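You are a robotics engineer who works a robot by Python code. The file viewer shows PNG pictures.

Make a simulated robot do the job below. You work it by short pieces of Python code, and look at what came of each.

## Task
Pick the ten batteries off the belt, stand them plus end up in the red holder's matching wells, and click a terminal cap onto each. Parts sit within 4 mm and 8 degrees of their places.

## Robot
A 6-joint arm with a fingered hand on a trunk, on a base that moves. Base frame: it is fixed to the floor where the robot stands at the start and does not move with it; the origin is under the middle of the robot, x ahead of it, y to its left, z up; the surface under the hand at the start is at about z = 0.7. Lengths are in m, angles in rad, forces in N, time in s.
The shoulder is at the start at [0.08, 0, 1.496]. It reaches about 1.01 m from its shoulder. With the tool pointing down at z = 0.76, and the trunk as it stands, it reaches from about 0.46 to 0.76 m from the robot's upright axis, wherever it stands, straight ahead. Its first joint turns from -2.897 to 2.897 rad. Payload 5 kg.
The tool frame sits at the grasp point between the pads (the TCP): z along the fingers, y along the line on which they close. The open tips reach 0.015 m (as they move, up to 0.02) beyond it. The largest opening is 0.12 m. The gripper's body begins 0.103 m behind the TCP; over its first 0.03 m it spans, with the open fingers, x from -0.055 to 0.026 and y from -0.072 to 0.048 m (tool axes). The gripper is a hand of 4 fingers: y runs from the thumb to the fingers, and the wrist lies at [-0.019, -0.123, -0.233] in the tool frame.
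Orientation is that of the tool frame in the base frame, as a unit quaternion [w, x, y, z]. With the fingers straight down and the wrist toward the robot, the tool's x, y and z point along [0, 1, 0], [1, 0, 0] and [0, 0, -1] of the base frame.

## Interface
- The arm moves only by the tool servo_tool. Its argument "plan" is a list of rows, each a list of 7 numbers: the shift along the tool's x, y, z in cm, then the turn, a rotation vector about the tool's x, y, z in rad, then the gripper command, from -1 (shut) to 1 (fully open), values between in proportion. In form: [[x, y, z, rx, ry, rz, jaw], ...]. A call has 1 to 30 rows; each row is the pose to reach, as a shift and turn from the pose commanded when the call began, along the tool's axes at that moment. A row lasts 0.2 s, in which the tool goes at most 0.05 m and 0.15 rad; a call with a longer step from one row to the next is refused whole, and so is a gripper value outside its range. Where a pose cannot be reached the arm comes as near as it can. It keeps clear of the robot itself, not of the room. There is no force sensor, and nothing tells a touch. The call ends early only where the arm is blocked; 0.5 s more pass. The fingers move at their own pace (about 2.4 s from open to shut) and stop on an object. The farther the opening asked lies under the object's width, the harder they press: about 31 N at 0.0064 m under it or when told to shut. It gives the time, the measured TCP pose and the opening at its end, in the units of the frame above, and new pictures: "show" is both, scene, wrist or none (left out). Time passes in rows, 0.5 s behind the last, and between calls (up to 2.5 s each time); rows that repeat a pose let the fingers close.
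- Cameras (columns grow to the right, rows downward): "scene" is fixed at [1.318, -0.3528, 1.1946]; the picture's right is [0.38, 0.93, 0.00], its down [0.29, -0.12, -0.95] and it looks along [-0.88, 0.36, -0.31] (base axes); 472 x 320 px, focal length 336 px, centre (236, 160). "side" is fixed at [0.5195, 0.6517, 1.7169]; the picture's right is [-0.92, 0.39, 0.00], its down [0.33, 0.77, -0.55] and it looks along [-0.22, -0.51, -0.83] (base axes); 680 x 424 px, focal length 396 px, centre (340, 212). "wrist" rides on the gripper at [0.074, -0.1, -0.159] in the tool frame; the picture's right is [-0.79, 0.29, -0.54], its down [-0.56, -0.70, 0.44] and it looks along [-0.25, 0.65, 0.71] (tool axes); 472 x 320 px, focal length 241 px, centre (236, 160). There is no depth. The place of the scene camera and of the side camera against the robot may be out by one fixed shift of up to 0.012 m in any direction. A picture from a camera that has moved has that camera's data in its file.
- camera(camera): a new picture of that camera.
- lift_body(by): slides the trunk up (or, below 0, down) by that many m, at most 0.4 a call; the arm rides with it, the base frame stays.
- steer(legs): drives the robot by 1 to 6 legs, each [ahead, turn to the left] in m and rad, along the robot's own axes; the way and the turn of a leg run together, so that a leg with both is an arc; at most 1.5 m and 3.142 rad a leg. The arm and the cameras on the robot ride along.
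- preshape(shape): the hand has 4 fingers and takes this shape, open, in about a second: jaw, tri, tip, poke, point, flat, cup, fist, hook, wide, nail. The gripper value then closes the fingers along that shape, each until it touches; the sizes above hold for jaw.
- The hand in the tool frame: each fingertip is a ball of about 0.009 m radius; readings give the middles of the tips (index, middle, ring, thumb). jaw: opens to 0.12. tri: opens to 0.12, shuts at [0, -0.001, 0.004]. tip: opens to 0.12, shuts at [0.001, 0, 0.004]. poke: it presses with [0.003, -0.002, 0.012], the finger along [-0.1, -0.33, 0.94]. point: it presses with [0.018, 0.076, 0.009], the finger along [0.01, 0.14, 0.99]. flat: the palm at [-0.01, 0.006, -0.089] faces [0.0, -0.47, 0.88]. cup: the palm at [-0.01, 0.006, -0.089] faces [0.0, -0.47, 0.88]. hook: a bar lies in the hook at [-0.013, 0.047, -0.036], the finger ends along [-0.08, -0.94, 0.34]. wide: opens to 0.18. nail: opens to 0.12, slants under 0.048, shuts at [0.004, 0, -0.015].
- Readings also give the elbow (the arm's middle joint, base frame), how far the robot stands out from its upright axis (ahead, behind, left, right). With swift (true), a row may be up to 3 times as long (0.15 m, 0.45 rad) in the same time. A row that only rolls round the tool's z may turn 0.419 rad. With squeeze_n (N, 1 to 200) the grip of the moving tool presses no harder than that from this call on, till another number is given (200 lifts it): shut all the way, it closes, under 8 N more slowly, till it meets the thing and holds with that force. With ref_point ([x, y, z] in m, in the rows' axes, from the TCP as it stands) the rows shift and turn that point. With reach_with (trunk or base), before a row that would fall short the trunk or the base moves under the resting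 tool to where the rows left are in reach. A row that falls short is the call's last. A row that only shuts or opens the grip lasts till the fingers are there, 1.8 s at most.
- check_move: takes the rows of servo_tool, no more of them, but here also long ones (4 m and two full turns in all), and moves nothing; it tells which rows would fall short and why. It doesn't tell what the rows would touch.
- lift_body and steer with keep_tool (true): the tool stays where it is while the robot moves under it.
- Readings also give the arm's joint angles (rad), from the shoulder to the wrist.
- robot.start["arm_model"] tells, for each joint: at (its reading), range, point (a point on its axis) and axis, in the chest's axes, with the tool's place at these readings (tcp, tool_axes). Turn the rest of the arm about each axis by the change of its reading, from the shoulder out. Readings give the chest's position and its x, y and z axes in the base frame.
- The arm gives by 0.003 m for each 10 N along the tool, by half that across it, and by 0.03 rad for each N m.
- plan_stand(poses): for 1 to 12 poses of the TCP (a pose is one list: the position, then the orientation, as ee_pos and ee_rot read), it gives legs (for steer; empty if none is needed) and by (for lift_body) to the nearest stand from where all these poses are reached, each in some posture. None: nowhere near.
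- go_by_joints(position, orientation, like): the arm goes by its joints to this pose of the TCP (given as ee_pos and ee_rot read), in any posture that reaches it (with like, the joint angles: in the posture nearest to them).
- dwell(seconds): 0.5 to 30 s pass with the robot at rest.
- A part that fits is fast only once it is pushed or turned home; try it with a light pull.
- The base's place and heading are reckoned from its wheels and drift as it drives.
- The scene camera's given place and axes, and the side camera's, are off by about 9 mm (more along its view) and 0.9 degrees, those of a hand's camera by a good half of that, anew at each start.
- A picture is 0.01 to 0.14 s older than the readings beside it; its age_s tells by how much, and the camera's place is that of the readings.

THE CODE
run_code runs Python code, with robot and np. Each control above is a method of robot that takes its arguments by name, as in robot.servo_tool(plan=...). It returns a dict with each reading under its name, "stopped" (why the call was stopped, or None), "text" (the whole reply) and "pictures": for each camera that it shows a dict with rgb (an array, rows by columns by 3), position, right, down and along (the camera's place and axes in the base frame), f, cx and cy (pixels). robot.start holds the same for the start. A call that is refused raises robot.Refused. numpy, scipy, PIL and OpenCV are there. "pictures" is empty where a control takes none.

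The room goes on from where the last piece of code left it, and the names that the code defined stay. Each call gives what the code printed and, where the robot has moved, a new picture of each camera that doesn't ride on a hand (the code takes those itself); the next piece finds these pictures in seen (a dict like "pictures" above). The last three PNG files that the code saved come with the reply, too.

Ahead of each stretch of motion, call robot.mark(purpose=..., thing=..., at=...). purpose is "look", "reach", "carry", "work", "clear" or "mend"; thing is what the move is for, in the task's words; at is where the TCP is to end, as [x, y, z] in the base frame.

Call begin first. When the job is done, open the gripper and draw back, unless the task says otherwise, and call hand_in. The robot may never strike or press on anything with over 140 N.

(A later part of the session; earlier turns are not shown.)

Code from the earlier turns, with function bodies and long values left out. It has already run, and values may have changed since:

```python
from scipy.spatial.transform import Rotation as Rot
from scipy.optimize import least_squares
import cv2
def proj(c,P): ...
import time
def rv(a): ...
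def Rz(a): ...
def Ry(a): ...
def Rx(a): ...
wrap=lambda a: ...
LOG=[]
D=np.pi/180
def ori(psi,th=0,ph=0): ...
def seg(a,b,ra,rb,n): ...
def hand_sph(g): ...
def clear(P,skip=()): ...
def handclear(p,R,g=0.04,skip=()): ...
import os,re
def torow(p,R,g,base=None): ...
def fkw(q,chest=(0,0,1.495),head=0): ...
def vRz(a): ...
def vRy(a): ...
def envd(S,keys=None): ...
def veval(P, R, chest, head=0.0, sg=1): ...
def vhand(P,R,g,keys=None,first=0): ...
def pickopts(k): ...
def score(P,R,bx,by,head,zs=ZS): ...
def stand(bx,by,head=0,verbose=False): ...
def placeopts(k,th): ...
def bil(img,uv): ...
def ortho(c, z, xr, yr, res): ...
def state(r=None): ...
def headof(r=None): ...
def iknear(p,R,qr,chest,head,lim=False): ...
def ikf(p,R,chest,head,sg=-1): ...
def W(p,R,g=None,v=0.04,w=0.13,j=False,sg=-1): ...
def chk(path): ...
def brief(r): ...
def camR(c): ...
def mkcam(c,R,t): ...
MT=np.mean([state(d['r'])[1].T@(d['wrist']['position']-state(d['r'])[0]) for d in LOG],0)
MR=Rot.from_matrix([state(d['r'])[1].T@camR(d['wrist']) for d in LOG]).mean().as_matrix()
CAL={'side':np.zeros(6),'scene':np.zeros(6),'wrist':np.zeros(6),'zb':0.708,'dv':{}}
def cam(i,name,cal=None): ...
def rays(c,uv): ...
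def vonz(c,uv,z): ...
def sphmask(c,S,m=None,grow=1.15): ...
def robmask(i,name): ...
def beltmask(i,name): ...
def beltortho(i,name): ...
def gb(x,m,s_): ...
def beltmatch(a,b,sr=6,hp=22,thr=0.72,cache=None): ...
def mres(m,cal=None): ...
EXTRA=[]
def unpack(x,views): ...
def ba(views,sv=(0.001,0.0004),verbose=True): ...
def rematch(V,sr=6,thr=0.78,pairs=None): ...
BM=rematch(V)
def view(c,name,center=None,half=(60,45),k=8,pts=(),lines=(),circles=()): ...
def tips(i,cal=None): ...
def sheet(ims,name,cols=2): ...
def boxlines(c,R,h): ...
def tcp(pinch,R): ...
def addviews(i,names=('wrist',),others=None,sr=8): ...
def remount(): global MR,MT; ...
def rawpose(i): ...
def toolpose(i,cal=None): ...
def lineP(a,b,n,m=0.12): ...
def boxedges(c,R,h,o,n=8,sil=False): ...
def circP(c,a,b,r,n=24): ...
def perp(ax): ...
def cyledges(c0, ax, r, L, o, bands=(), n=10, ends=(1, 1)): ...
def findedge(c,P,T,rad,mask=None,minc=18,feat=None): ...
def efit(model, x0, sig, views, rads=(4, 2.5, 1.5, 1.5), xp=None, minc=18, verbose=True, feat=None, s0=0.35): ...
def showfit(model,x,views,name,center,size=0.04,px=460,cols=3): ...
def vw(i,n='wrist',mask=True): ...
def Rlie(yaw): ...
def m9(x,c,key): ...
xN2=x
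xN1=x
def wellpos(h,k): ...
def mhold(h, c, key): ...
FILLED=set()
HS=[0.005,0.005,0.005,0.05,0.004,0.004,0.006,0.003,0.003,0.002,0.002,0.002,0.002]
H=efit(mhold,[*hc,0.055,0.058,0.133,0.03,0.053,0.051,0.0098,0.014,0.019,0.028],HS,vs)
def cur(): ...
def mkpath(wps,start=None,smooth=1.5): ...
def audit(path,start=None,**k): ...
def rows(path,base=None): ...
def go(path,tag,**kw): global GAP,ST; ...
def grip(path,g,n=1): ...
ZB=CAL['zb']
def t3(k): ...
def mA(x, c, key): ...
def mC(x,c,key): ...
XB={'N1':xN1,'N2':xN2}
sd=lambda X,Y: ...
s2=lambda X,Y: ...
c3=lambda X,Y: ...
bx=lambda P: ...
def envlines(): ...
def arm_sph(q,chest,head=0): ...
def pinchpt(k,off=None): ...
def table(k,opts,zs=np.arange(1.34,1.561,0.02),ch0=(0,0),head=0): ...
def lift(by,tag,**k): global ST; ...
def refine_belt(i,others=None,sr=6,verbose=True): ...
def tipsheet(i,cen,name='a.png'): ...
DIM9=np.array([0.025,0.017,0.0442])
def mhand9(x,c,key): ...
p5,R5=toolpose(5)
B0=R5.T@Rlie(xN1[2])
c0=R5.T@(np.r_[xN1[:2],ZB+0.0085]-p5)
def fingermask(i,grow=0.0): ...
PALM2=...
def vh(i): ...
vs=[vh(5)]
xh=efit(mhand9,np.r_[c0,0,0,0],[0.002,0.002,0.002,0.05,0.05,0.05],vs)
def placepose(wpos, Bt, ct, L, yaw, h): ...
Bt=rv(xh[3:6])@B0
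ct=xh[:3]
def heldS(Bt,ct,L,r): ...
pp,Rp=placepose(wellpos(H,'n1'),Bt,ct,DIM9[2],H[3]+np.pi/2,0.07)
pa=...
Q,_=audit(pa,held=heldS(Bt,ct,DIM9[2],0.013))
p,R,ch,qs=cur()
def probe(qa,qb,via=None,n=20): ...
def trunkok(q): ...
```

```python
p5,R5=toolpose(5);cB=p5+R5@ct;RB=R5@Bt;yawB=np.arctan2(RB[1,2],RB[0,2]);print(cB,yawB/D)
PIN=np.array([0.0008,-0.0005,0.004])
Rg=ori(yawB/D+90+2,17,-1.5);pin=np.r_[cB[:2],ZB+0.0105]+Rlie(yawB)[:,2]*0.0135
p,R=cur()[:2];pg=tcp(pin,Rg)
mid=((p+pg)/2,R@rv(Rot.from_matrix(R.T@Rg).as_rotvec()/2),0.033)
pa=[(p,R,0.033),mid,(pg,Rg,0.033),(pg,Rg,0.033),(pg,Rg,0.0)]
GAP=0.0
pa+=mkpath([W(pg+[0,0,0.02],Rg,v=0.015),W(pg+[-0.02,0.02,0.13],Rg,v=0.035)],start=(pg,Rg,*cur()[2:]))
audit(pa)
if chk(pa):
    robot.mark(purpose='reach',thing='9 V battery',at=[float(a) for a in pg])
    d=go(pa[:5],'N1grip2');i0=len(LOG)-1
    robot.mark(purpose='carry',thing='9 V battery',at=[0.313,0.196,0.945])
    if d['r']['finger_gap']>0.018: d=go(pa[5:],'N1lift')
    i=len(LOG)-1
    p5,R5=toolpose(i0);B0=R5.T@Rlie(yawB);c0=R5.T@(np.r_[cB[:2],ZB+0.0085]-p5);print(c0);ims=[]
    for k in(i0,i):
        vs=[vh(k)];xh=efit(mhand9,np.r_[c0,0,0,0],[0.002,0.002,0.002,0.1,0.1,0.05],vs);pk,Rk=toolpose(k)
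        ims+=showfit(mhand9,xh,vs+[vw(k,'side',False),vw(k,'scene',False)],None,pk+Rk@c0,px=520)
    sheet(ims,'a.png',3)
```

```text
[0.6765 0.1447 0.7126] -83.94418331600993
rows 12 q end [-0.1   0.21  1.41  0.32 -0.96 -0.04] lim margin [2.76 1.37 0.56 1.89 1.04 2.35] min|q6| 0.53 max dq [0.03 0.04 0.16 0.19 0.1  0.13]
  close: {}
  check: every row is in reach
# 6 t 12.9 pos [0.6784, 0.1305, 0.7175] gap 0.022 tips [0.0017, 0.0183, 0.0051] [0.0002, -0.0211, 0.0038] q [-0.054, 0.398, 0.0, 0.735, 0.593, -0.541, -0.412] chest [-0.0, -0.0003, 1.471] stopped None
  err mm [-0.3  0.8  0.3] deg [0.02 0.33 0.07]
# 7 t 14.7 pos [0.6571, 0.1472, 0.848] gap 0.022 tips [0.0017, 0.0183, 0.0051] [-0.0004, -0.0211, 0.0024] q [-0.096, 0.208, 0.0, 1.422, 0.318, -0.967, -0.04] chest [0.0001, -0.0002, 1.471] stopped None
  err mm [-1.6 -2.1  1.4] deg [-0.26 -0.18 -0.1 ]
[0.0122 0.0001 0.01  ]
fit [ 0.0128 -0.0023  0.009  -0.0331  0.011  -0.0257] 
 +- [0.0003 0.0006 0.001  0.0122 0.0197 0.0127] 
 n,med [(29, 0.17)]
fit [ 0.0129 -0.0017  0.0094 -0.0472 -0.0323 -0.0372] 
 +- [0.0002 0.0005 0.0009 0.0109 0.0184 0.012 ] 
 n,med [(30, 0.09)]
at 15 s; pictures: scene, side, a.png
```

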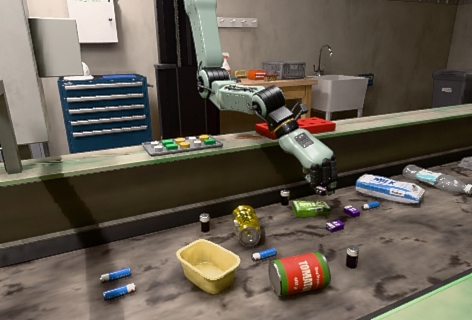

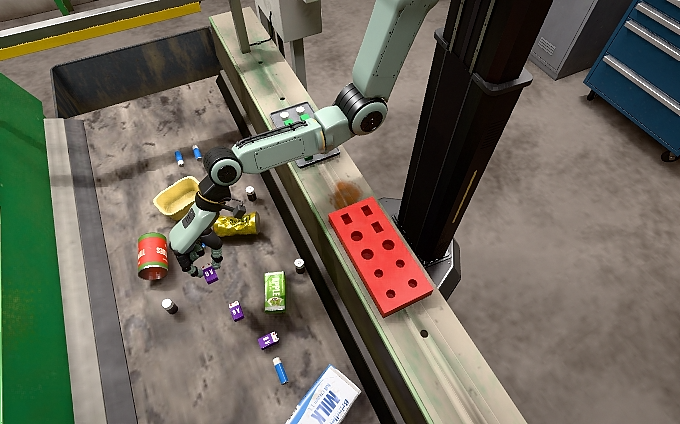

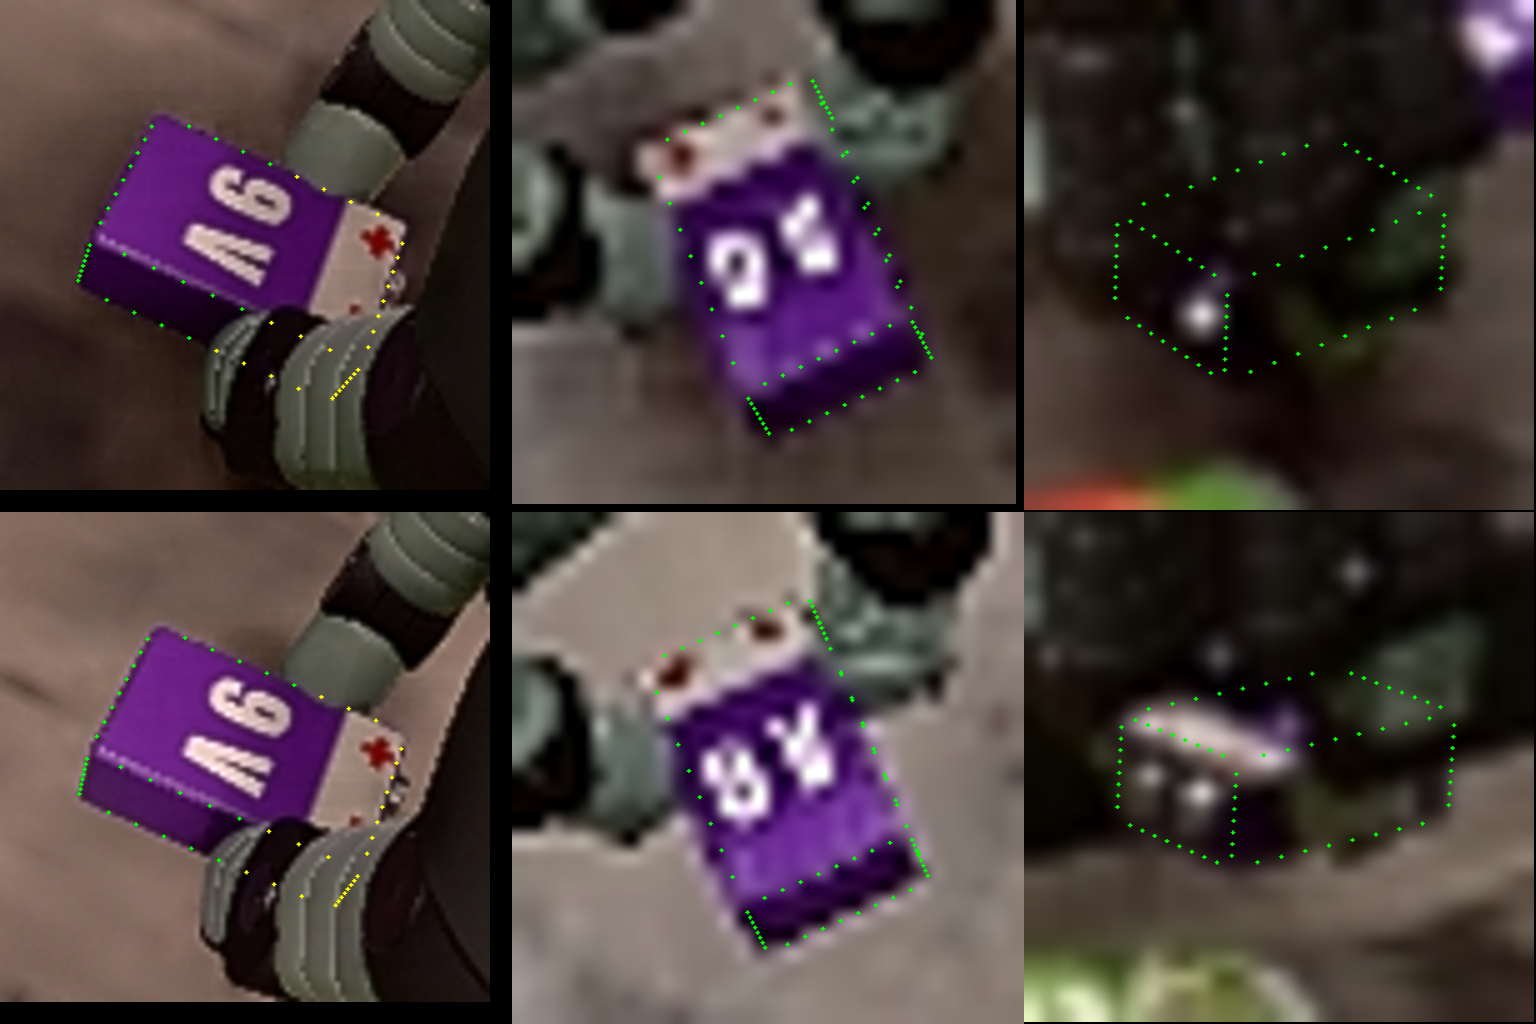

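```python
def WQ(q,g=None,**k):
    p,R=fkw(np.array(q),cur()[2],headof());return W(p,R,g,j=True,sg=np.sign(q[4]),**k)
xh=np.array([0.0128,-0.001,0.0097,-0.02,0,-0.02]);Bt=rv(xh[3:6])@B0;ct=xh[:3]
pp,Rp=placepose(wellpos(H,'n1'),Bt,ct,DIM9[2],H[3]+np.pi/2,0.055)
p,R,ch,q=cur();qb=ikf(pp,Rp,ch,0);print(qb)
pa=mkpath([WQ([-0.35,0.12,1.8,0.0,-1.0,-0.3]),WQ([-1.02,-0.28,2.2,-0.85,-0.8,-0.45]),W(pp,Rp,j=True,v=0.035)],smooth=2)
Q,_=audit(pa,held=heldS(Bt,ct,DIM9[2],0.013));ok=chk(pa);print(np.c_[Q[1:].round(2),np.array([a[0] for a in pa]).round(3)])
```

```text
[-1.2964 -0.8225  2.3556 -1.1792 -0.6059 -0.1418]
rows 21 q end [-1.3  -0.82  2.36 -1.18 -0.61 -0.14] lim margin [1.57 0.33 0.21 1.68 1.01 2.57] min|q6| 0.61 max dq [0.08 0.11 0.07 0.1  0.04 0.06]
  close: {}
  check: every row is in reach
[[-0.11   0.2    1.44   0.3   -0.97  -0.05   0.657  0.151  0.853]
 [-0.14   0.19   1.49   0.26  -0.97  -0.08   0.656  0.16   0.865]
 [-0.19   0.17   1.56   0.2   -0.98  -0.13   0.654  0.172  0.883]
 [-0.24   0.16   1.63   0.14  -0.99  -0.18   0.651  0.184  0.903]
 [-0.28   0.14   1.7    0.08  -0.99  -0.23   0.647  0.196  0.925]
 [-0.34   0.12   1.77   0.01  -0.99  -0.28   0.64   0.208  0.946]
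 [-0.41   0.08   1.83  -0.07  -0.98  -0.31   0.625  0.221  0.958]
 [-0.49   0.04   1.88  -0.17  -0.96  -0.33   0.603  0.235  0.962]
 [-0.57  -0.01   1.93  -0.27  -0.94  -0.35   0.581  0.247  0.969]
 [-0.65  -0.06   1.98  -0.38  -0.91  -0.37   0.56   0.258  0.98 ]
 [-0.73  -0.11   2.03  -0.48  -0.89  -0.38   0.538  0.267  0.993]
 [-0.8   -0.15   2.07  -0.58  -0.86  -0.4    0.516  0.275  1.009]
 [-0.88  -0.2    2.12  -0.68  -0.84  -0.42   0.494  0.282  1.027]
 [-0.96  -0.25   2.17  -0.77  -0.82  -0.43   0.471  0.288  1.047]
 [-1.02  -0.31   2.2   -0.85  -0.79  -0.43   0.446  0.287  1.055]
 [-1.08  -0.4    2.24  -0.92  -0.76  -0.39   0.418  0.275  1.049]
 [-1.13  -0.5    2.26  -0.98  -0.72  -0.33   0.39   0.259  1.039]
 [-1.18  -0.6    2.29  -1.04  -0.68  -0.28   0.362  0.24   1.031]
 [-1.23  -0.71   2.33  -1.1   -0.64  -0.22   0.334  0.219  1.027]
 [-1.28  -0.79   2.35  -1.16  -0.61  -0.16   0.315  0.203  1.025]
 [-1.3   -0.82   2.36  -1.18  -0.61  -0.14   0.308  0.197  1.024]]
at 15 s; pictures: scene, side
```

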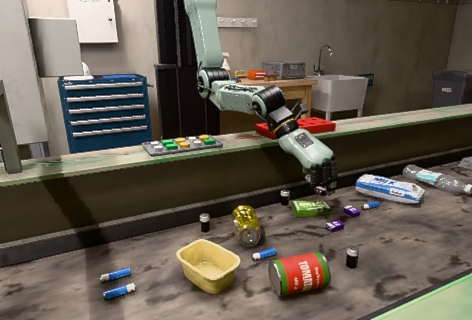

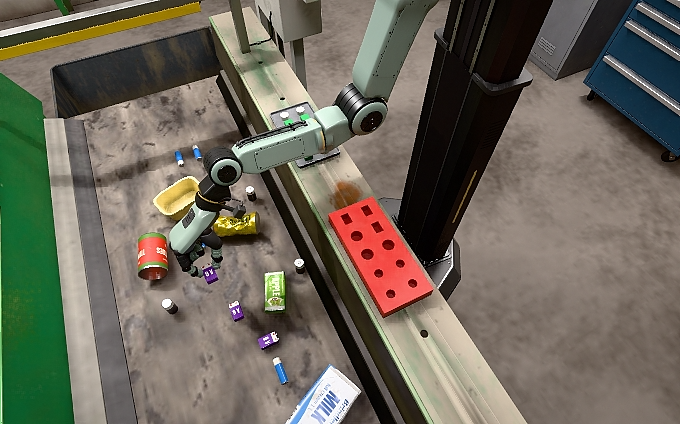

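```python
def camat(p,R):
    e=CAL['wrist'];return mkcam(LOG[-1]['wrist'],R@rv(e[:3])@MR,p+R@(MT+e[3:]))
for n in range(13,21):
    c=camat(*pa[n][:2]);print(n,c['position'].round(2),proj(c,np.array([wellpos(H,k) for k in('n1','n2','a3','a4')])).round(0).tolist())
d=go(pa[:17],'N1c1');i1=len(LOG)-1
pb=mkpath([W(pp,Rp,j=True,v=0.035)],smooth=1.5);audit(pb,held=heldS(Bt,ct,DIM9[2],0.013))
if chk(pb): d=go(pb,'N1c2')
i2=len(LOG)-1
for k,nm in((i1,'a.png'),(i2,'b.png')):
    c=cam(k,'wrist');P,T,K=mhold(H,c,k);view(c,nm,None,k=3,pts=P[K&((P-c['position'])@c['along']>0.03)])
```

```text
13 [0.28 0.25 1.03] [[-2662.0, 1163.0], [865.0, 33.0], [-379.0, -1408.0], [15.0, -319.0]]
14 [0.26 0.24 1.03] [[-794.0, 428.0], [1345.0, 49.0], [-6.0, -597.0], [90.0, -196.0]]
15 [0.23 0.22 1.02] [[-228.0, 259.0], [-3340.0, 222.0], [130.0, -292.0], [150.0, -104.0]]
16 [0.21 0.19 1.01] [[-25.0, 206.0], [-262.0, 122.0], [188.0, -151.0], [187.0, -42.0]]
17 [0.19 0.16 1.01] [[63.0, 182.0], [-2.0, 114.0], [216.0, -72.0], [207.0, 0.0]]
18 [0.17 0.12 1.  ] [[109.0, 170.0], [89.0, 114.0], [229.0, -21.0], [218.0, 32.0]]
19 [0.15 0.1  1.  ] [[129.0, 167.0], [122.0, 117.0], [234.0, 8.0], [223.0, 52.0]]
20 [0.15 0.09 1.  ] [[135.0, 166.0], [131.0, 118.0], [235.0, 17.0], [224.0, 58.0]]
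# 8 t 18.7 pos [0.3919, 0.2581, 1.0372] gap 0.0214 tips [0.0017, 0.0183, 0.0051] [0.0013, -0.0209, 0.003] q [-1.11, -0.501, 0.0, 2.262, -0.976, -0.696, -0.33] chest [0.0012, 0.0014, 1.4702] stopped None
  err mm [ 2.2 -0.7 -0.6] deg [ 0.3  -0.26  0.21]
rows 5 q end [-1.31 -0.83  2.36 -1.19 -0.61 -0.13] lim margin [1.56 0.32 0.21 1.68 1.32 2.69] min|q6| 0.61 max dq [0.06 0.1  0.03 0.06 0.03 0.06]
  close: {}
  check: every row is in reach
# 9 t 20.0 pos [0.306, 0.1973, 1.0249] gap 0.0214 tips [0.0017, 0.0183, 0.0051] [0.0013, -0.0209, 0.003] q [-1.326, -0.822, 0.0, 2.354, -1.201, -0.635, -0.11] chest [0.0004, -0.0006, 1.472] stopped None
  err mm [-1.3  0.2  1. ] deg [ 0.39  0.1  -0.26]
at 20 s; pictures: scene, side, a.png, b.png
```

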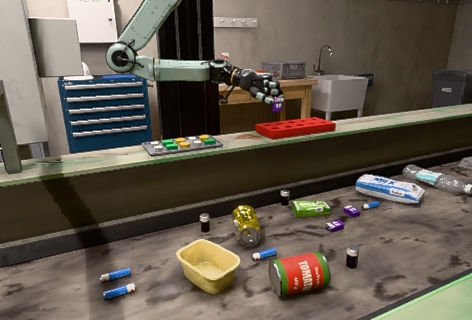

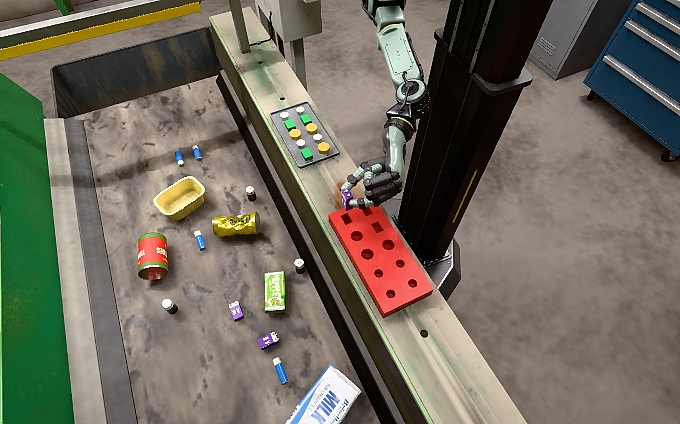

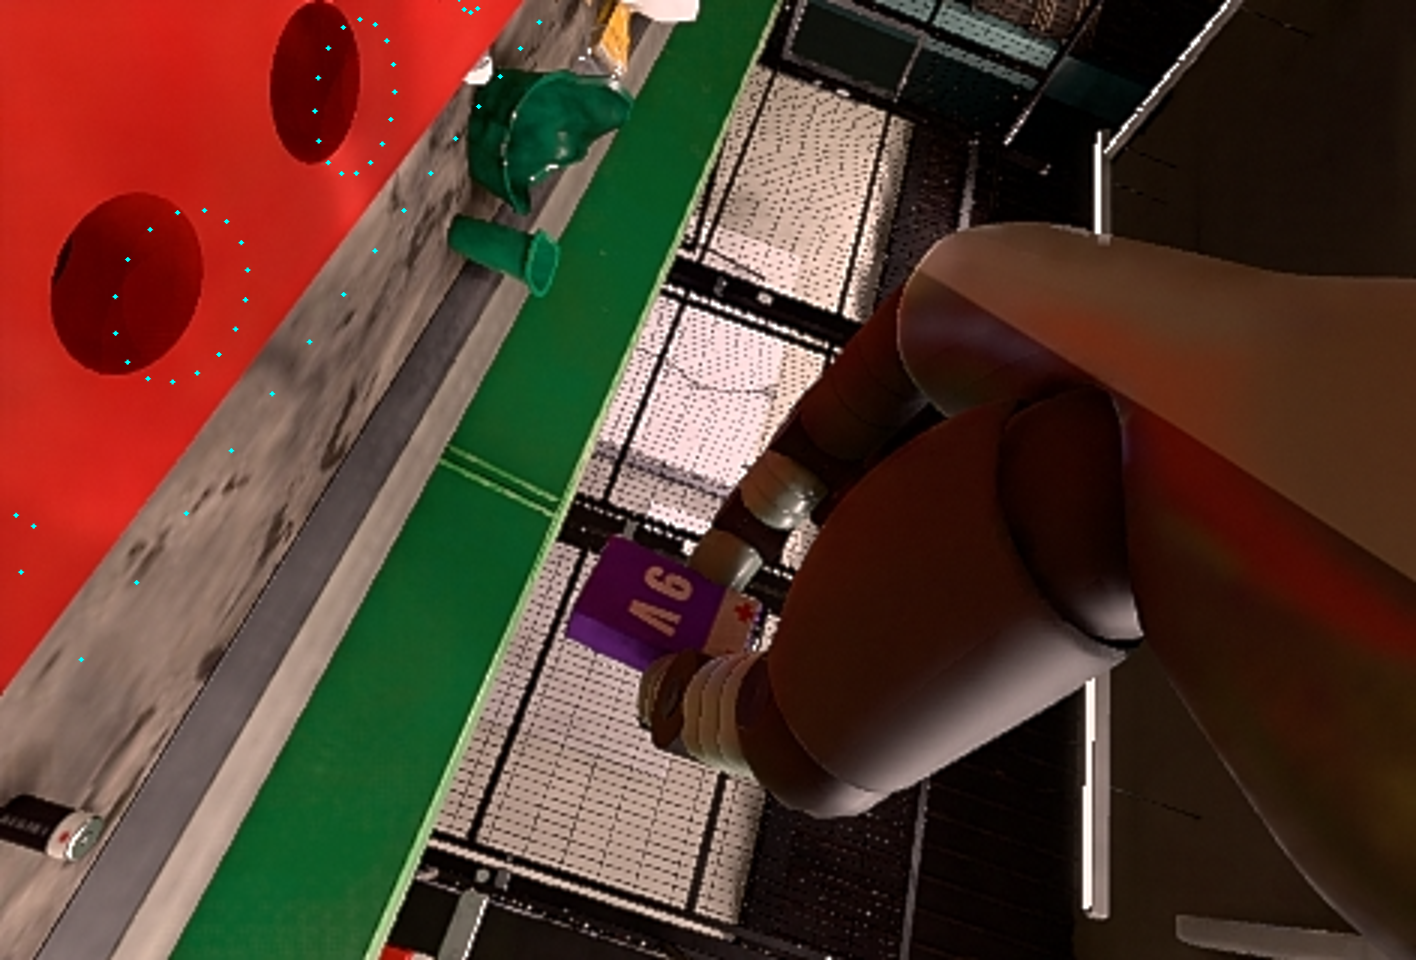

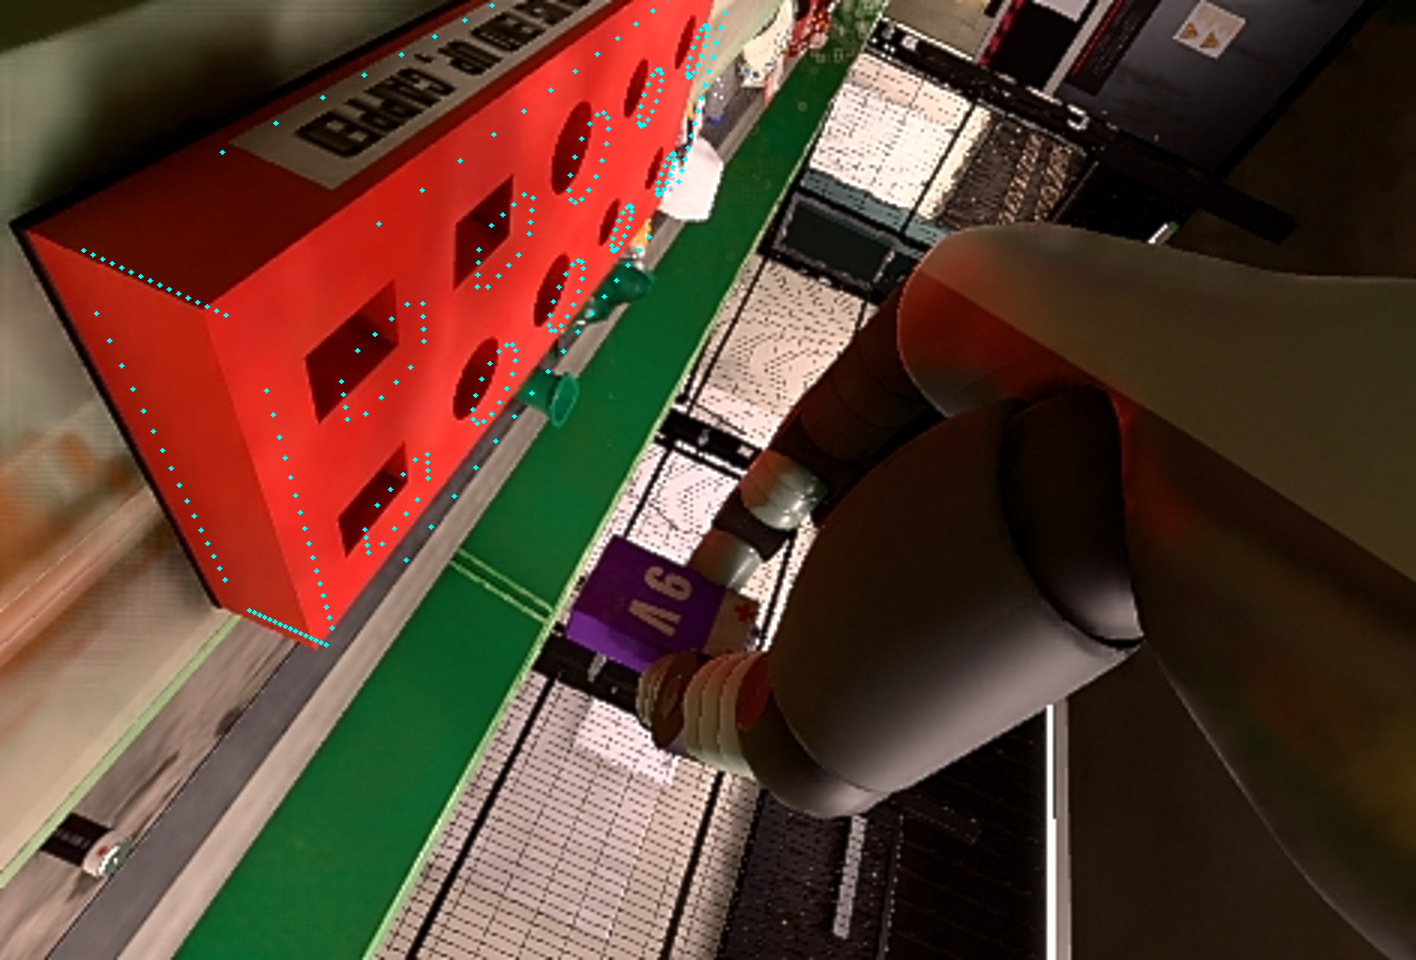

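```python
_mh=mhold
def mhold(h,c,key):
    P,T,K=_mh(h,c,key)
    if c['f']<300: # wrist: the dark pad hides the true lower edges
        K=K&~(P[:,2]<h[2]-h[6]+1e-4)
    return P,T,K
def movecam(c,e,about):
    R=rv(e[:3]);return mkcam(c,R@camR(c),about+R@(c['position']-about)+e[3:])
def camfit(model,x,c,mk,key,about,e0=np.zeros(6),sig=(0.01,0.006),rads=(6,4,2.5,1.5,1.5),minc=14):
    # rigid shift of the model as seen by one camera; gives the edge observations
    def m2(e,c_,k_):
        P,T,K=model(x,c_,k_);R=rv(e[:3]);return about+(P-about)@R.T+e[3:],T@R.T,K
    e=efit(m2,e0,[sig[0]]*3+[sig[1]]*3,[(c,mk,key)],rads=rads,minc=minc,verbose=False)
    ob=efit.obs[0];res=((proj(c,m2(e,c,key)[0][ob[2]])-ob[0])*ob[1]).sum(1);print('  camfit',key,(e*1000).round(1),len(res),np.median(np.abs(res)).round(2))
    return e,ob,m2
EO=[];CAL['obj']={'H':H.copy()};OPRI={'H':np.array(HS)*[4,4,4,1,1,1,1,1,1,1,1,1,1]};ims=[]
for k,n,e0 in((8,'wrist',[0,0,0,-0.003,0,-0.007]),(9,'wrist',[0,0,0,-0.002,0,-0.007]),(0,'side',[0]*6),(0,'scene',[0]*6)):
    c=cam(k,n);mk=robmask(k,n) if n=='wrist' else None
    e,ob,m2=camfit(mhold,H,c,mk,k,H[:3],np.array(e0,float),rads=(10,6,4,2.5,1.5,1.5) if n=='wrist' else(1.5,1.5));EO.append((k,n,mhold,'H',ob))
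    if n=='wrist': P,T,K=m2(e,c,k);ims.append(view(c,None,(130,120),(130,120),3,pts=P[ob[2]]))
sheet(ims,'a.png',2)
def ba(views,sv=(0.0008,0.0004),verbose=True,objs=('H',)):
    parts=[CAL['side'],CAL['scene'],CAL['wrist'],[CAL['zb']]]+[CAL['dv'].get(v,np.zeros(6)) for v in views]+[CAL['obj'][o] for o in objs];x0=np.concatenate(parts);n0=19+6*len(views)
    pri=np.concatenate([np.r_[[0.012]*3,[0.01]*3,[0.012]*3,[0.01]*3,[0.007]*3,[0.005]*3,1,([sv[0]]*3+[sv[1]]*3)*len(views)]]+[OPRI[o] for o in objs]);xm=x0.copy();xm[:18]=0;xm[19:n0]=0
    def un(x):
        cal=unpack(x,views);cal['dv']={**CAL['dv'],**cal['dv']};cal['obj']=dict(CAL['obj']);n=n0
        for o in objs: cal['obj'][o]=x[n:n+len(OPRI[o])];n+=len(OPRI[o])
        return cal
    rob=lambda r_:np.sign(r_)*np.sqrt(np.log1p(r_**2))
    def f(x):
        cal=un(x);out=[(x-xm)/pri];cc={}
        def C(i,n):
            if (i,n) not in cc: cc[(i,n)]=cam(i,n,cal)
            return cc[(i,n)]
        for m in BM:
            e=(vonz(C(*m['a']),m['ua'],cal['zb'])-vonz(C(*m['b']),m['ub'],cal['zb']))[:,:2];e=np.einsum('nij,nj->ni',m['W'],e);n2=(e**2).sum(1,keepdims=True)+1e-9
            out.append((e*np.sqrt(np.log1p(n2)/n2)).ravel())
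        for i,n,model,o,(e,nn,ok) in EO:
            c=C(i,n);out.append(rob(((proj(c,model(cal['obj'][o],c,i)[0][ok])-e)*nn).sum(1)/0.5))
        for g in EXTRA: out.append(g(cal))
        return np.concatenate(out)
    so=least_squares(f,x0,x_scale=np.minimum(pri,0.01),max_nfev=30);CAL.update(un(so.x));sd_=np.sqrt(np.diag(np.linalg.inv(so.jac.T@so.jac)))
    if verbose:
        for k,sl in(('side',slice(0,6)),('scene',slice(6,12)),('wrist',slice(12,18)),('zb',slice(18,19))): print(k,so.x[sl],'+-',sd_[sl])
        for v in views: print(v,(CAL['dv'][v]*1000).round(1))
        for o in objs: print(o,CAL['obj'][o])
        print('cost',so.cost,'n',len(so.fun))
        print([(i,n,round(float(np.median(np.abs(((proj(cam(i,n),model(CAL['obj'][o],cam(i,n),i)[0][ok])-e)*nn).sum(1)))),2)) for i,n,model,o,(e,nn,ok) in EO])
    return so
remount();print(MT)
VB=[(0,'side'),(0,'scene'),(0,'wrist'),(2,'wrist'),(3,'wrist'),(5,'wrist'),(7,'wrist'),(8,'wrist')]
BM=rematch(VB,sr=8,pairs=lambda a,b:b[0]!=8);print(len(BM))
t0=time.time();so=ba([0,2,3,5,7,8,9]);print(time.time()-t0)
```

```text
camfit 8 [-5.   1.7 -5.1 -2.4 -2.7 -5.4] 46 0.15
  camfit 9 [-1.6 -2.1 -2.6 -2.  -3.  -4.7] 247 0.1
  camfit 0 [ 1.5 -1.6 -0.6  0.2  0.3  0.6] 304 0.07
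  camfit 0 [  6.5   7.8 -14.8  -8.4   4.8  -2. ] 134 0.13
[ 0.0733 -0.1004 -0.1589]
21
side [-0.0016 -0.001   0.0133 -0.0012  0.0029 -0.0002] +- [0.0004 0.0007 0.0007 0.0011 0.0009 0.0012]
scene [-0.0135 -0.0053  0.0007 -0.0027 -0.004   0.0017] +- [0.0003 0.0003 0.0008 0.0011 0.0013 0.0008]
wrist [ 0.0021  0.0061 -0.0025 -0.0048  0.0018  0.007 ] +- [0.0006 0.0005 0.0007 0.0005 0.0007 0.0009]
zb [0.7007] +- [0.0007]
0 [ 0.5  0.9 -0.3 -0.3  0.1 -0.3]
2 [-0.9  0.4 -0.4 -0.3 -0.  -0.1]
3 [ 0.2 -0.8  0.2 -0.  -0.1  0.4]
5 [ 0.2  0.5  0.2  0.   0.1 -0.4]
7 [-0.2 -1.2  0.5  0.6  0.   0.3]
8 [ 0.4  0.1 -0.2  0.1  0.   0.6]
9 [ 0.2  0.3  0.2 -0.1 -0.1 -0.5]
H [0.2794 0.2953 0.9305 0.0615 0.06   0.1348 0.0304 0.0541 0.0519 0.0095 0.0137 0.0189 0.028 ]
cost 269.34453007626945 n 4245
[(8, 'wrist', 0.1), (9, 'wrist', 0.09), (0, 'side', 0.08), (0, 'scene', 0.23)]
18.849788427352905
at 20 s; pictures: a.png
```

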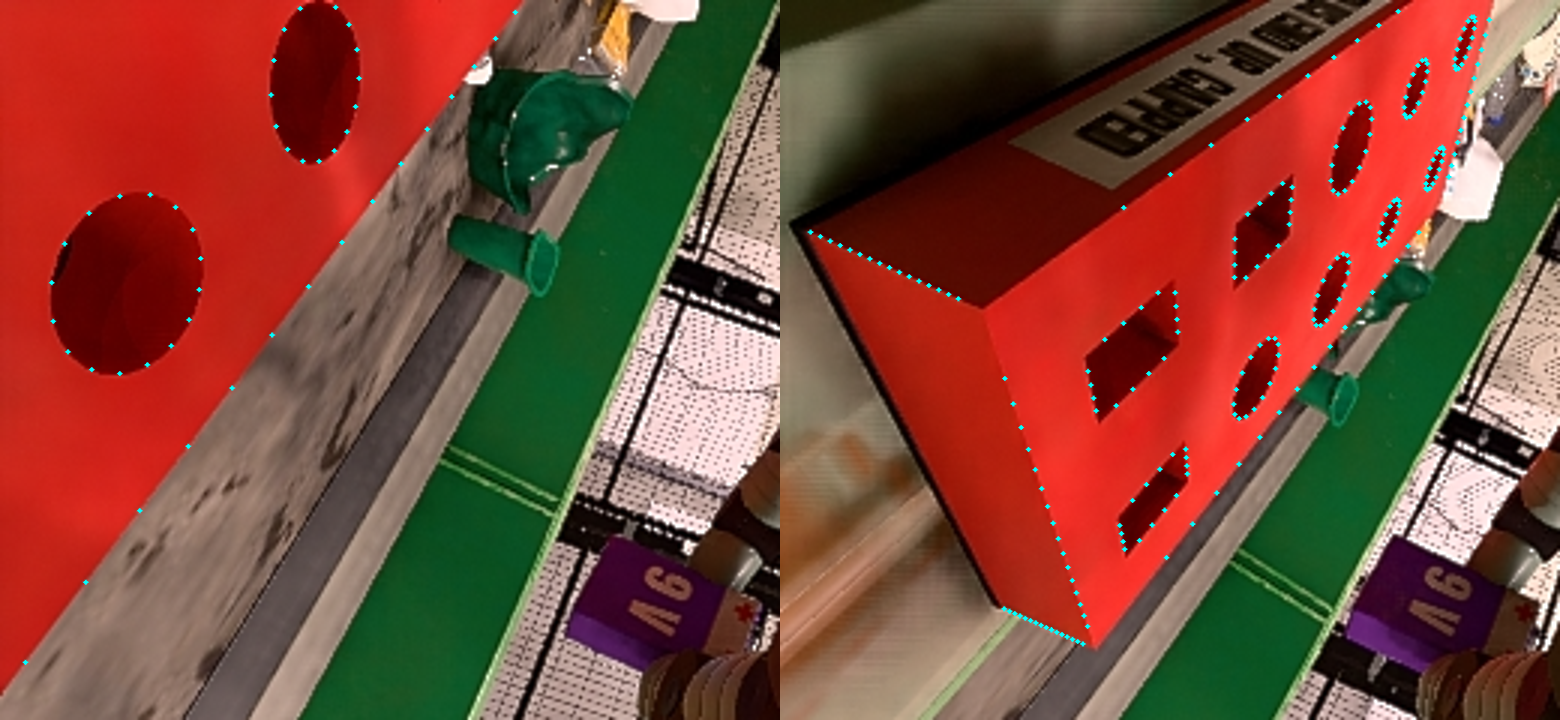

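```python
H=CAL['obj']['H'];ZB=CAL['zb']
for k in(4,6): refine_belt(k,VB[:7])
vs=[vw(k) for k in(2,3,4,5,6,7)]+[vw(0,'side')]
xN2=efit(m9,xN2-[0,0.002,0,0,0,0],[0.005,0.005,0.1,0.002,0.002,0.003],vs,rads=(4,2.5,1.5,1.5));XB['N2']=xN2
ims=showfit(m9,xN2,vs[1:6],None,np.r_[xN2[:2],0.71],px=400)
RL=Rlie(xN2[2]);cT=np.r_[xN2[:2],ZB+xN2[4]];rs=0.0001
gx,gz=np.meshgrid(np.arange(-0.016,0.016,rs)+rs/2,np.arange(0.027,-0.027,-rs)-rs/2)
Pt=cT+gx[...,None]*RL[:,0]+gz[...,None]*RL[:,2];TT=[bil(cam(k,'wrist')['rgb'],proj(cam(k,'wrist'),Pt)) for k in(3,4,5,6,7)]
sheet(ims,'a.png',3);sheet(TT+[np.mean(TT[:4],0).astype(np.uint8)],'b.png',6)
```

```text
belt refine 4 581 [ 0.47 -0.08 -0.63  0.14 -0.11  0.07]
  belt refine 6 476 [ 0.67 -0.26 -0.49  0.08 -0.22  0.22]
fit [ 0.6333  0.2185 -1.5048  0.0253  0.017   0.0444] 
 +- [0.     0.0001 0.0017 0.0001 0.0001 0.0001] 
 n,med [(72, 0.63), (67, 0.13), (66, 0.16), (71, 0.1), (61, 0.11), (72, 0.31), (72, 0.19)]
at 20 s; pictures: a.png, b.png
```

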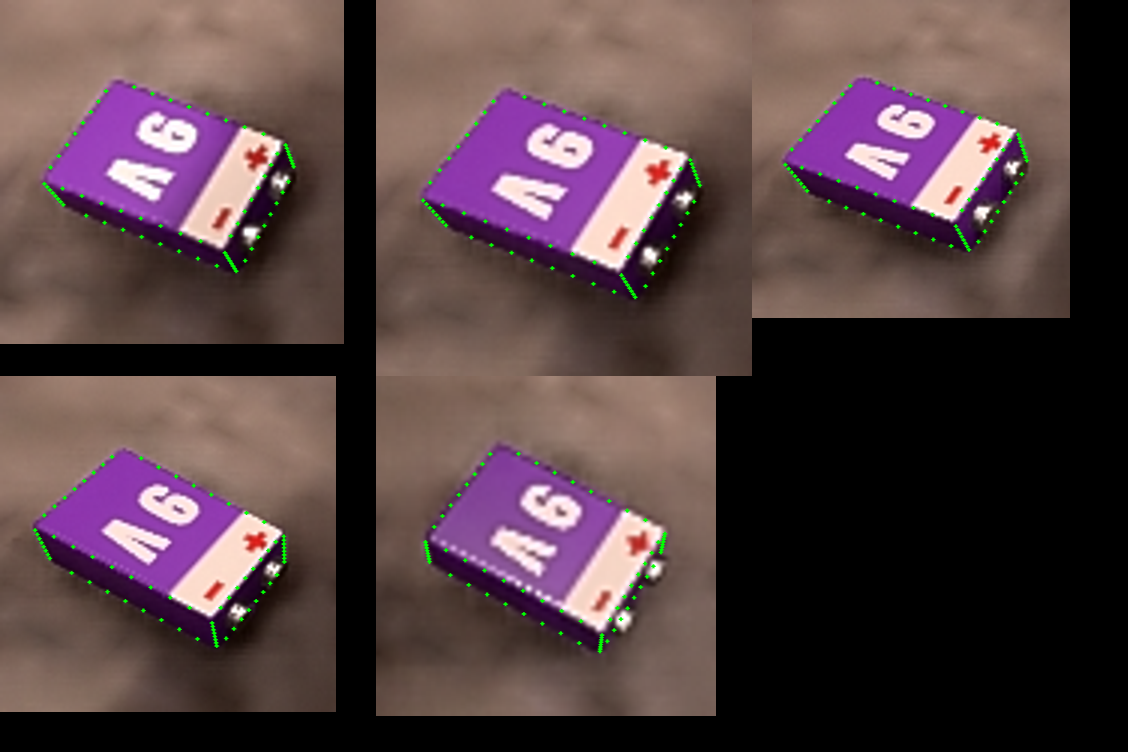

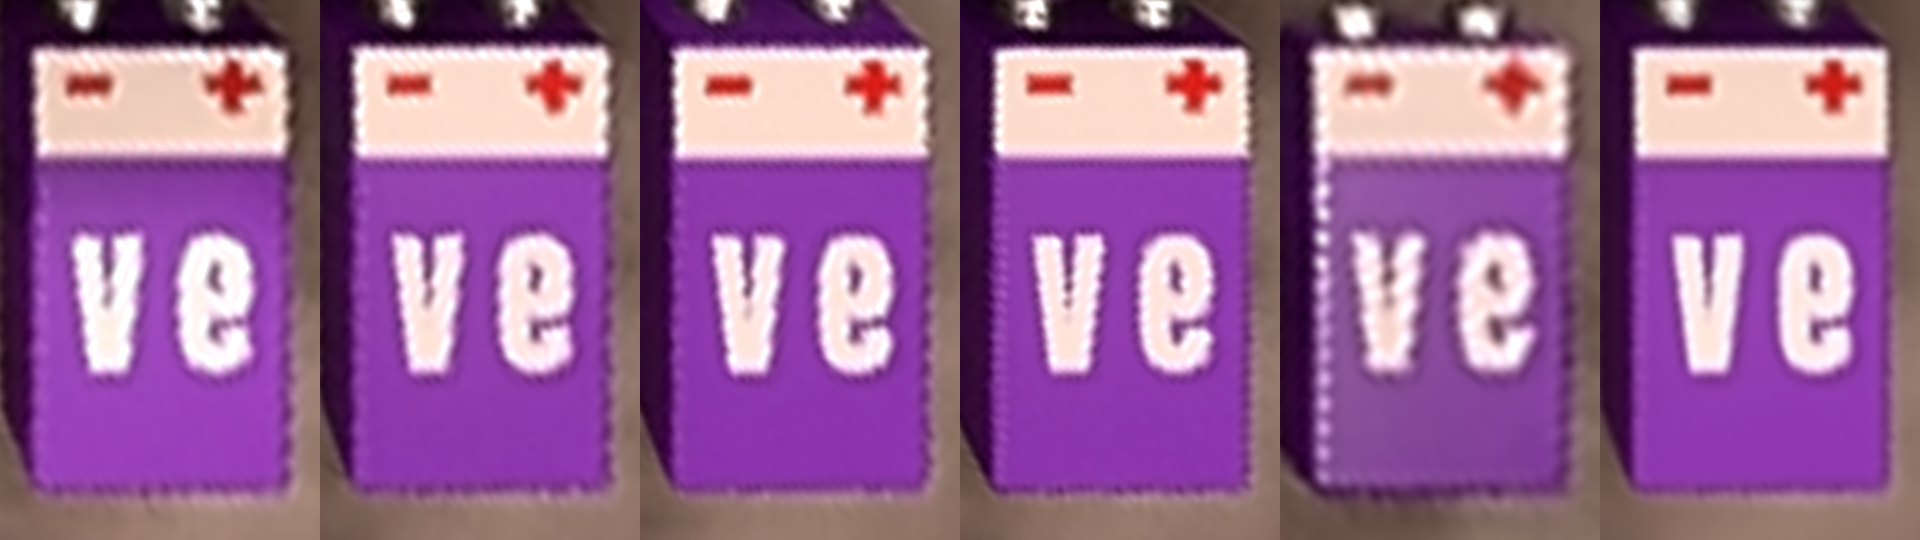

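```python
Tm=np.mean(TT[:4],0);G=cv2.GaussianBlur(Tm[...,1],(0,0),1.5);cs,_=cv2.findContours((G>135).astype(np.uint8),cv2.RETR_LIST,cv2.CHAIN_APPROX_NONE);LP=[];LT=[]
for c_ in cs:
    c_=c_[:,0].astype(float)
    if len(c_)<100 or c_[:,1].min()<35: continue
    for n in range(0,len(c_),16):
        a,b=c_[n-8],c_[(n+8)%len(c_)];t=b-a
        if np.linalg.norm(t)<14: continue
        x_,z_=gx[int(c_[n,1]),int(c_[n,0])],gz[int(c_[n,1]),int(c_[n,0])]
        if abs(x_)>0.0115 or z_>0.0212: continue
        LP.append([x_,0,z_]);LT.append(np.array([t[0],0,-t[1]])/np.linalg.norm(t))
LP=np.array(LP);LT=np.array(LT);print(len(LP));DIM9=xN2[3:].copy();LP[:,1]=DIM9[1]/2
def block(cen,Rb,c,label=True):
    P,T,K=boxedges(cen,Rb,DIM9/2,c['position'],n=10);vis=((c['position']-cen)@Rb[:,1]>0.03) and c['f']<300
    return np.r_[P,cen+LP@Rb.T],np.r_[T,LT@Rb.T],np.r_[K,np.full(len(LP),vis and label)]
def mhand9(x,c,key):
    p,R=toolpose(key);return block(p+R@x[:3],R@rv(x[3:6])@B0,c)
def occl(i,n,cen):
    c=cam(i,n);p,R=toolpose(i);f=np.array(LOG[i]['r']['fingertips']);hs=hand_sph(max(f[0,1]-f[3,1]-0.018,0.01));S=np.c_[hs[:,:3]@R.T+p,hs[:,3]*0.85]
    S=S[np.linalg.norm(S[:,:3]-c['position'],axis=1)<np.linalg.norm(cen-c['position'])+0.004];h,w=c['rgb'].shape[:2];m=np.zeros((h,w),np.uint8)
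    for s_ in S:
        u=proj(c,s_[:3]);cv2.circle(m,(int(u[0]),int(u[1])),int(c['f']*s_[3]/((s_[:3]-c['position'])@c['along'])+1),255,-1)
    return m
def allv(i,names=('side','scene')):
    p,R=toolpose(i);return [vh(i)]+[(cam(i,n),occl(i,n,p),i) for n in names]
ims=[]
for ks in((7,),(8,),(9,),(8,9)):
    vs=sum([allv(k) for k in ks],[]);x=efit(mhand9,[0.010,0,0.010,0,0,0],[0.003,0.002,0.003,0.05,0.1,0.05],vs[:1],rads=(4,2.5,1.5,1.2),minc=10,verbose=False);print('wrist only',x)
    x=efit(mhand9,x,[0.003,0.002,0.003,0.05,0.1,0.05],vs,rads=(1.5,1.2,1.2),minc=10,xp=[0.010,0,0.010,0,0,0])
    if len(ks)==1: ims+=showfit(mhand9,x,vs,None,toolpose(ks[0])[0]+toolpose(ks[0])[1]@x[:3],px=480)
sheet(ims,'a.png',3);xh=x
```

```text
86
wrist only [ 0.0088 -0.002   0.0094 -0.0239 -0.0222 -0.0193]
fit [ 0.0086 -0.0015  0.0104 -0.0172 -0.0097 -0.0232] 
 +- [0.0001 0.0001 0.0002 0.0078 0.0091 0.007 ] 
 n,med [(93, 0.21), (71, 0.16), (56, 0.39)]
wrist only [ 0.0105 -0.0022  0.0093 -0.0148  0.1188 -0.0125]
fit [ 0.0102 -0.0021  0.009  -0.0364  0.0955 -0.0413] 
 +- [0.0001 0.0001 0.0002 0.009  0.0063 0.0054] 
 n,med [(113, 0.41), (74, 0.4), (85, 0.69)]
wrist only [ 0.009  -0.0013  0.0105 -0.0049 -0.0155  0.0032]
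fit [ 0.0092 -0.0013  0.0105  0.0068  0.0099 -0.0085] 
 +- [0.0001 0.0001 0.0002 0.0078 0.0079 0.0061] 
 n,med [(92, 0.24), (83, 0.31), (85, 0.45)]
wrist only [ 0.0105 -0.0022  0.0093 -0.0148  0.1188 -0.0125]
fit [ 0.0092 -0.0012  0.0105 -0.015   0.0125 -0.0133] 
 +- [0.0001 0.0001 0.0001 0.0058 0.0053 0.0042] 
 n,med [(92, 0.28), (83, 0.34), (86, 0.48), (92, 0.23), (82, 0.31), (85, 0.46)]
at 20 s; pictures: a.png
```

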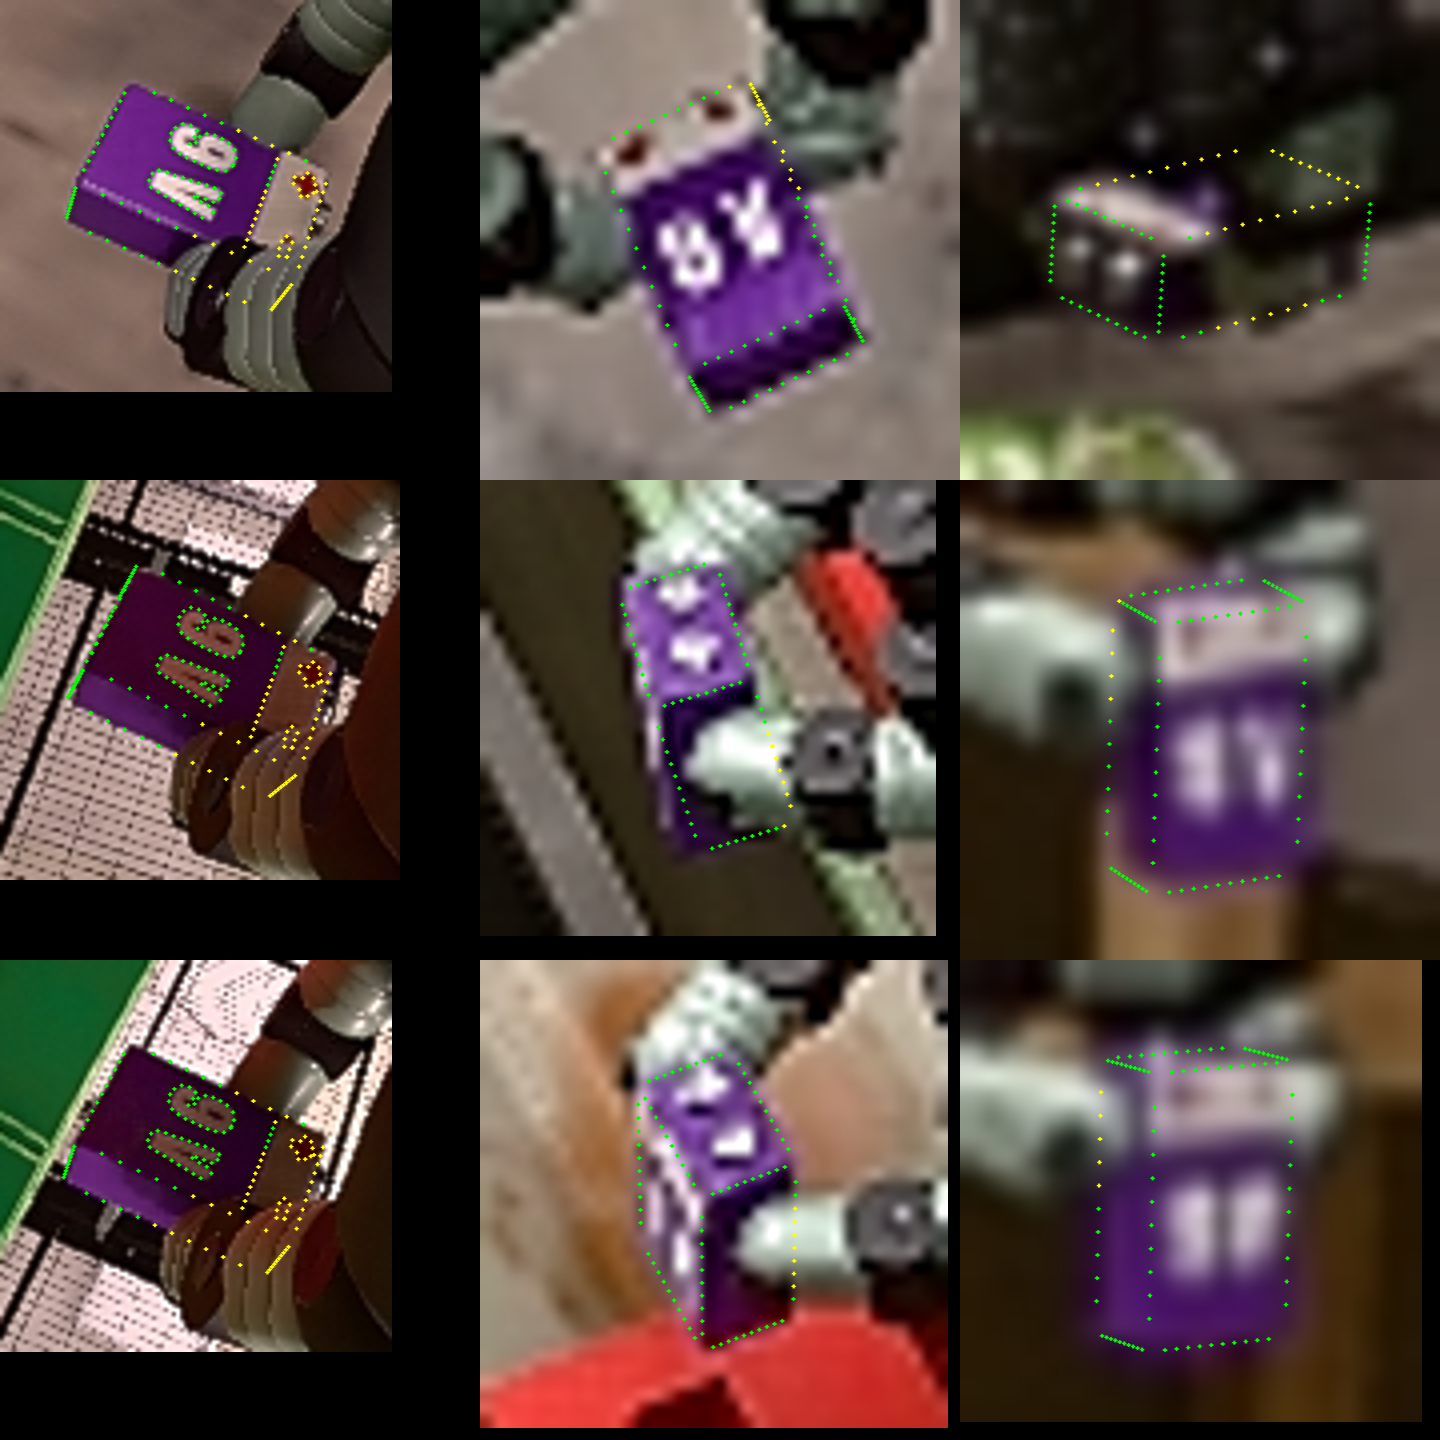

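```python
def refine_hold(i,extra_mask=None,rads=(4,2.5,1.5,1.5),verbose=True,mask_objs=None):
    CAL['dv'].pop(i,None);c=cam(i,'wrist');mk=robmask(i,'wrist');p,R=toolpose(i)
    S=[] if mask_objs is None else list(mask_objs)
    for k in FILLED:
        w=wellpos(H,k);S+=seg(w,w+[0,0,0.042 if k[0]=='a' else 0.026],*([0.012]*2 if k[0]=='a' else[0.017]*2),4)
    if len(S): mk=sphmask(c,np.array(S),mk,grow=1.0)
    e,ob,m2=camfit(mhold,H,c,mk,i,p,sig=(0.0012,0.0007),rads=rads)
    CAL['dv'][i]=-e;LOG[i]['hob']=ob;return ob
def heldW(i,Bt,ct,L,r): p,R=toolpose(i);S=heldS(Bt,ct,L,r);return np.c_[S[:,:3]@R.T+p,S[:,3]]
def report(i,Bt,ct,L,wn):
    p,R=toolpose(i);Rb=R@Bt;bot=p+R@ct-Rb[:,2]*L/2;e=Rz(H[3]).T@(bot-wellpos(H,wn));ax=Rz(H[3]).T@Rb[:,2]
    print('  bottom-well mm',(e*1000).round(2),'tilt deg',(ax[:2]/D).round(2),'yaw',round(float(wrap(2*(np.arctan2(Rb[1,0],Rb[0,0])-H[3]-np.pi/2))/2/D),2));return e
Bt=rv(xh[3:6])@B0;ct=xh[:3];report(9,Bt,ct,DIM9[2],'n1')
pp,Rp=placepose(wellpos(H,'n1'),Bt,ct,DIM9[2],H[3]+np.pi/2,0.004)
pa=mkpath([W(pp,Rp,v=0.018)],smooth=1.5);audit(pa)
if chk(pa):
    d=go(pa,'N1c3');i=len(LOG)-1;report(i,Bt,ct,DIM9[2],'n1')
    ob=refine_hold(i,mask_objs=heldW(i,Bt,ct,DIM9[2],0.017));report(i,Bt,ct,DIM9[2],'n1')
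    vs=allv(i);x=efit(mhand9,xh,[0.001]*3+[0.03]*3,vs,rads=(1.5,1.2,1.2),minc=10);report(i,rv(x[3:6])@B0,x[:3],DIM9[2],'n1')
    ims=showfit(mhand9,x,vs,None,wellpos(H,'n1')+[0,0,0.015],px=520);c=cam(i,'wrist');ims.append(view(c,None,(200,130),(130,130),2,pts=mhold(H,c,i)[0][ob[2]]));sheet(ims,'a.png',2)
```

```text
bottom-well mm [ 0.71  3.04 60.16] tilt deg [ 0.82 -0.69] yaw -0.55
rows 5 q end [-1.33 -0.8   2.17 -1.42 -0.6   0.14] lim margin [1.53 0.33 0.23 1.44 1.37 2.86] min|q6| 0.6 max dq [0.   0.01 0.05 0.06 0.01 0.07]
  close: {('hand', 'holder'): (0.025, 4)}
  check: every row is in reach
# 10 t 21.4 pos [0.3049, 0.1936, 0.968] gap 0.0214 tips [0.0017, 0.0183, 0.0051] [0.0013, -0.0209, 0.003] q [-1.342, -0.796, 0.0, 2.178, -1.407, -0.609, 0.124] chest [0.0002, -0.0003, 1.472] stopped None
  err mm [-0.4 -0.4 -0.1] deg [-0.25  0.05 -0.16]
  bottom-well mm [-0.51 -0.57  3.87] tilt deg [0.07 0.25] yaw -0.16
  camfit 10 [ 0.2 -1.2 -0.1 -0.7 -1.4 -0.6] 251 0.23
  bottom-well mm [0.23 0.74 4.5 ] tilt deg [0.14 0.26] yaw -0.15
fit [ 0.0095 -0.0016  0.0102 -0.0135  0.0031 -0.0051] 
 +- [0.0001 0.0001 0.0002 0.0084 0.0088 0.0061] 
 n,med [(92, 0.29), (82, 0.6), (86, 0.68)]
  bottom-well mm [-0.01  0.58  4.35] tilt deg [-0.4  -0.17] yaw -0.35
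at 21 s; pictures: scene, side, a.png
```

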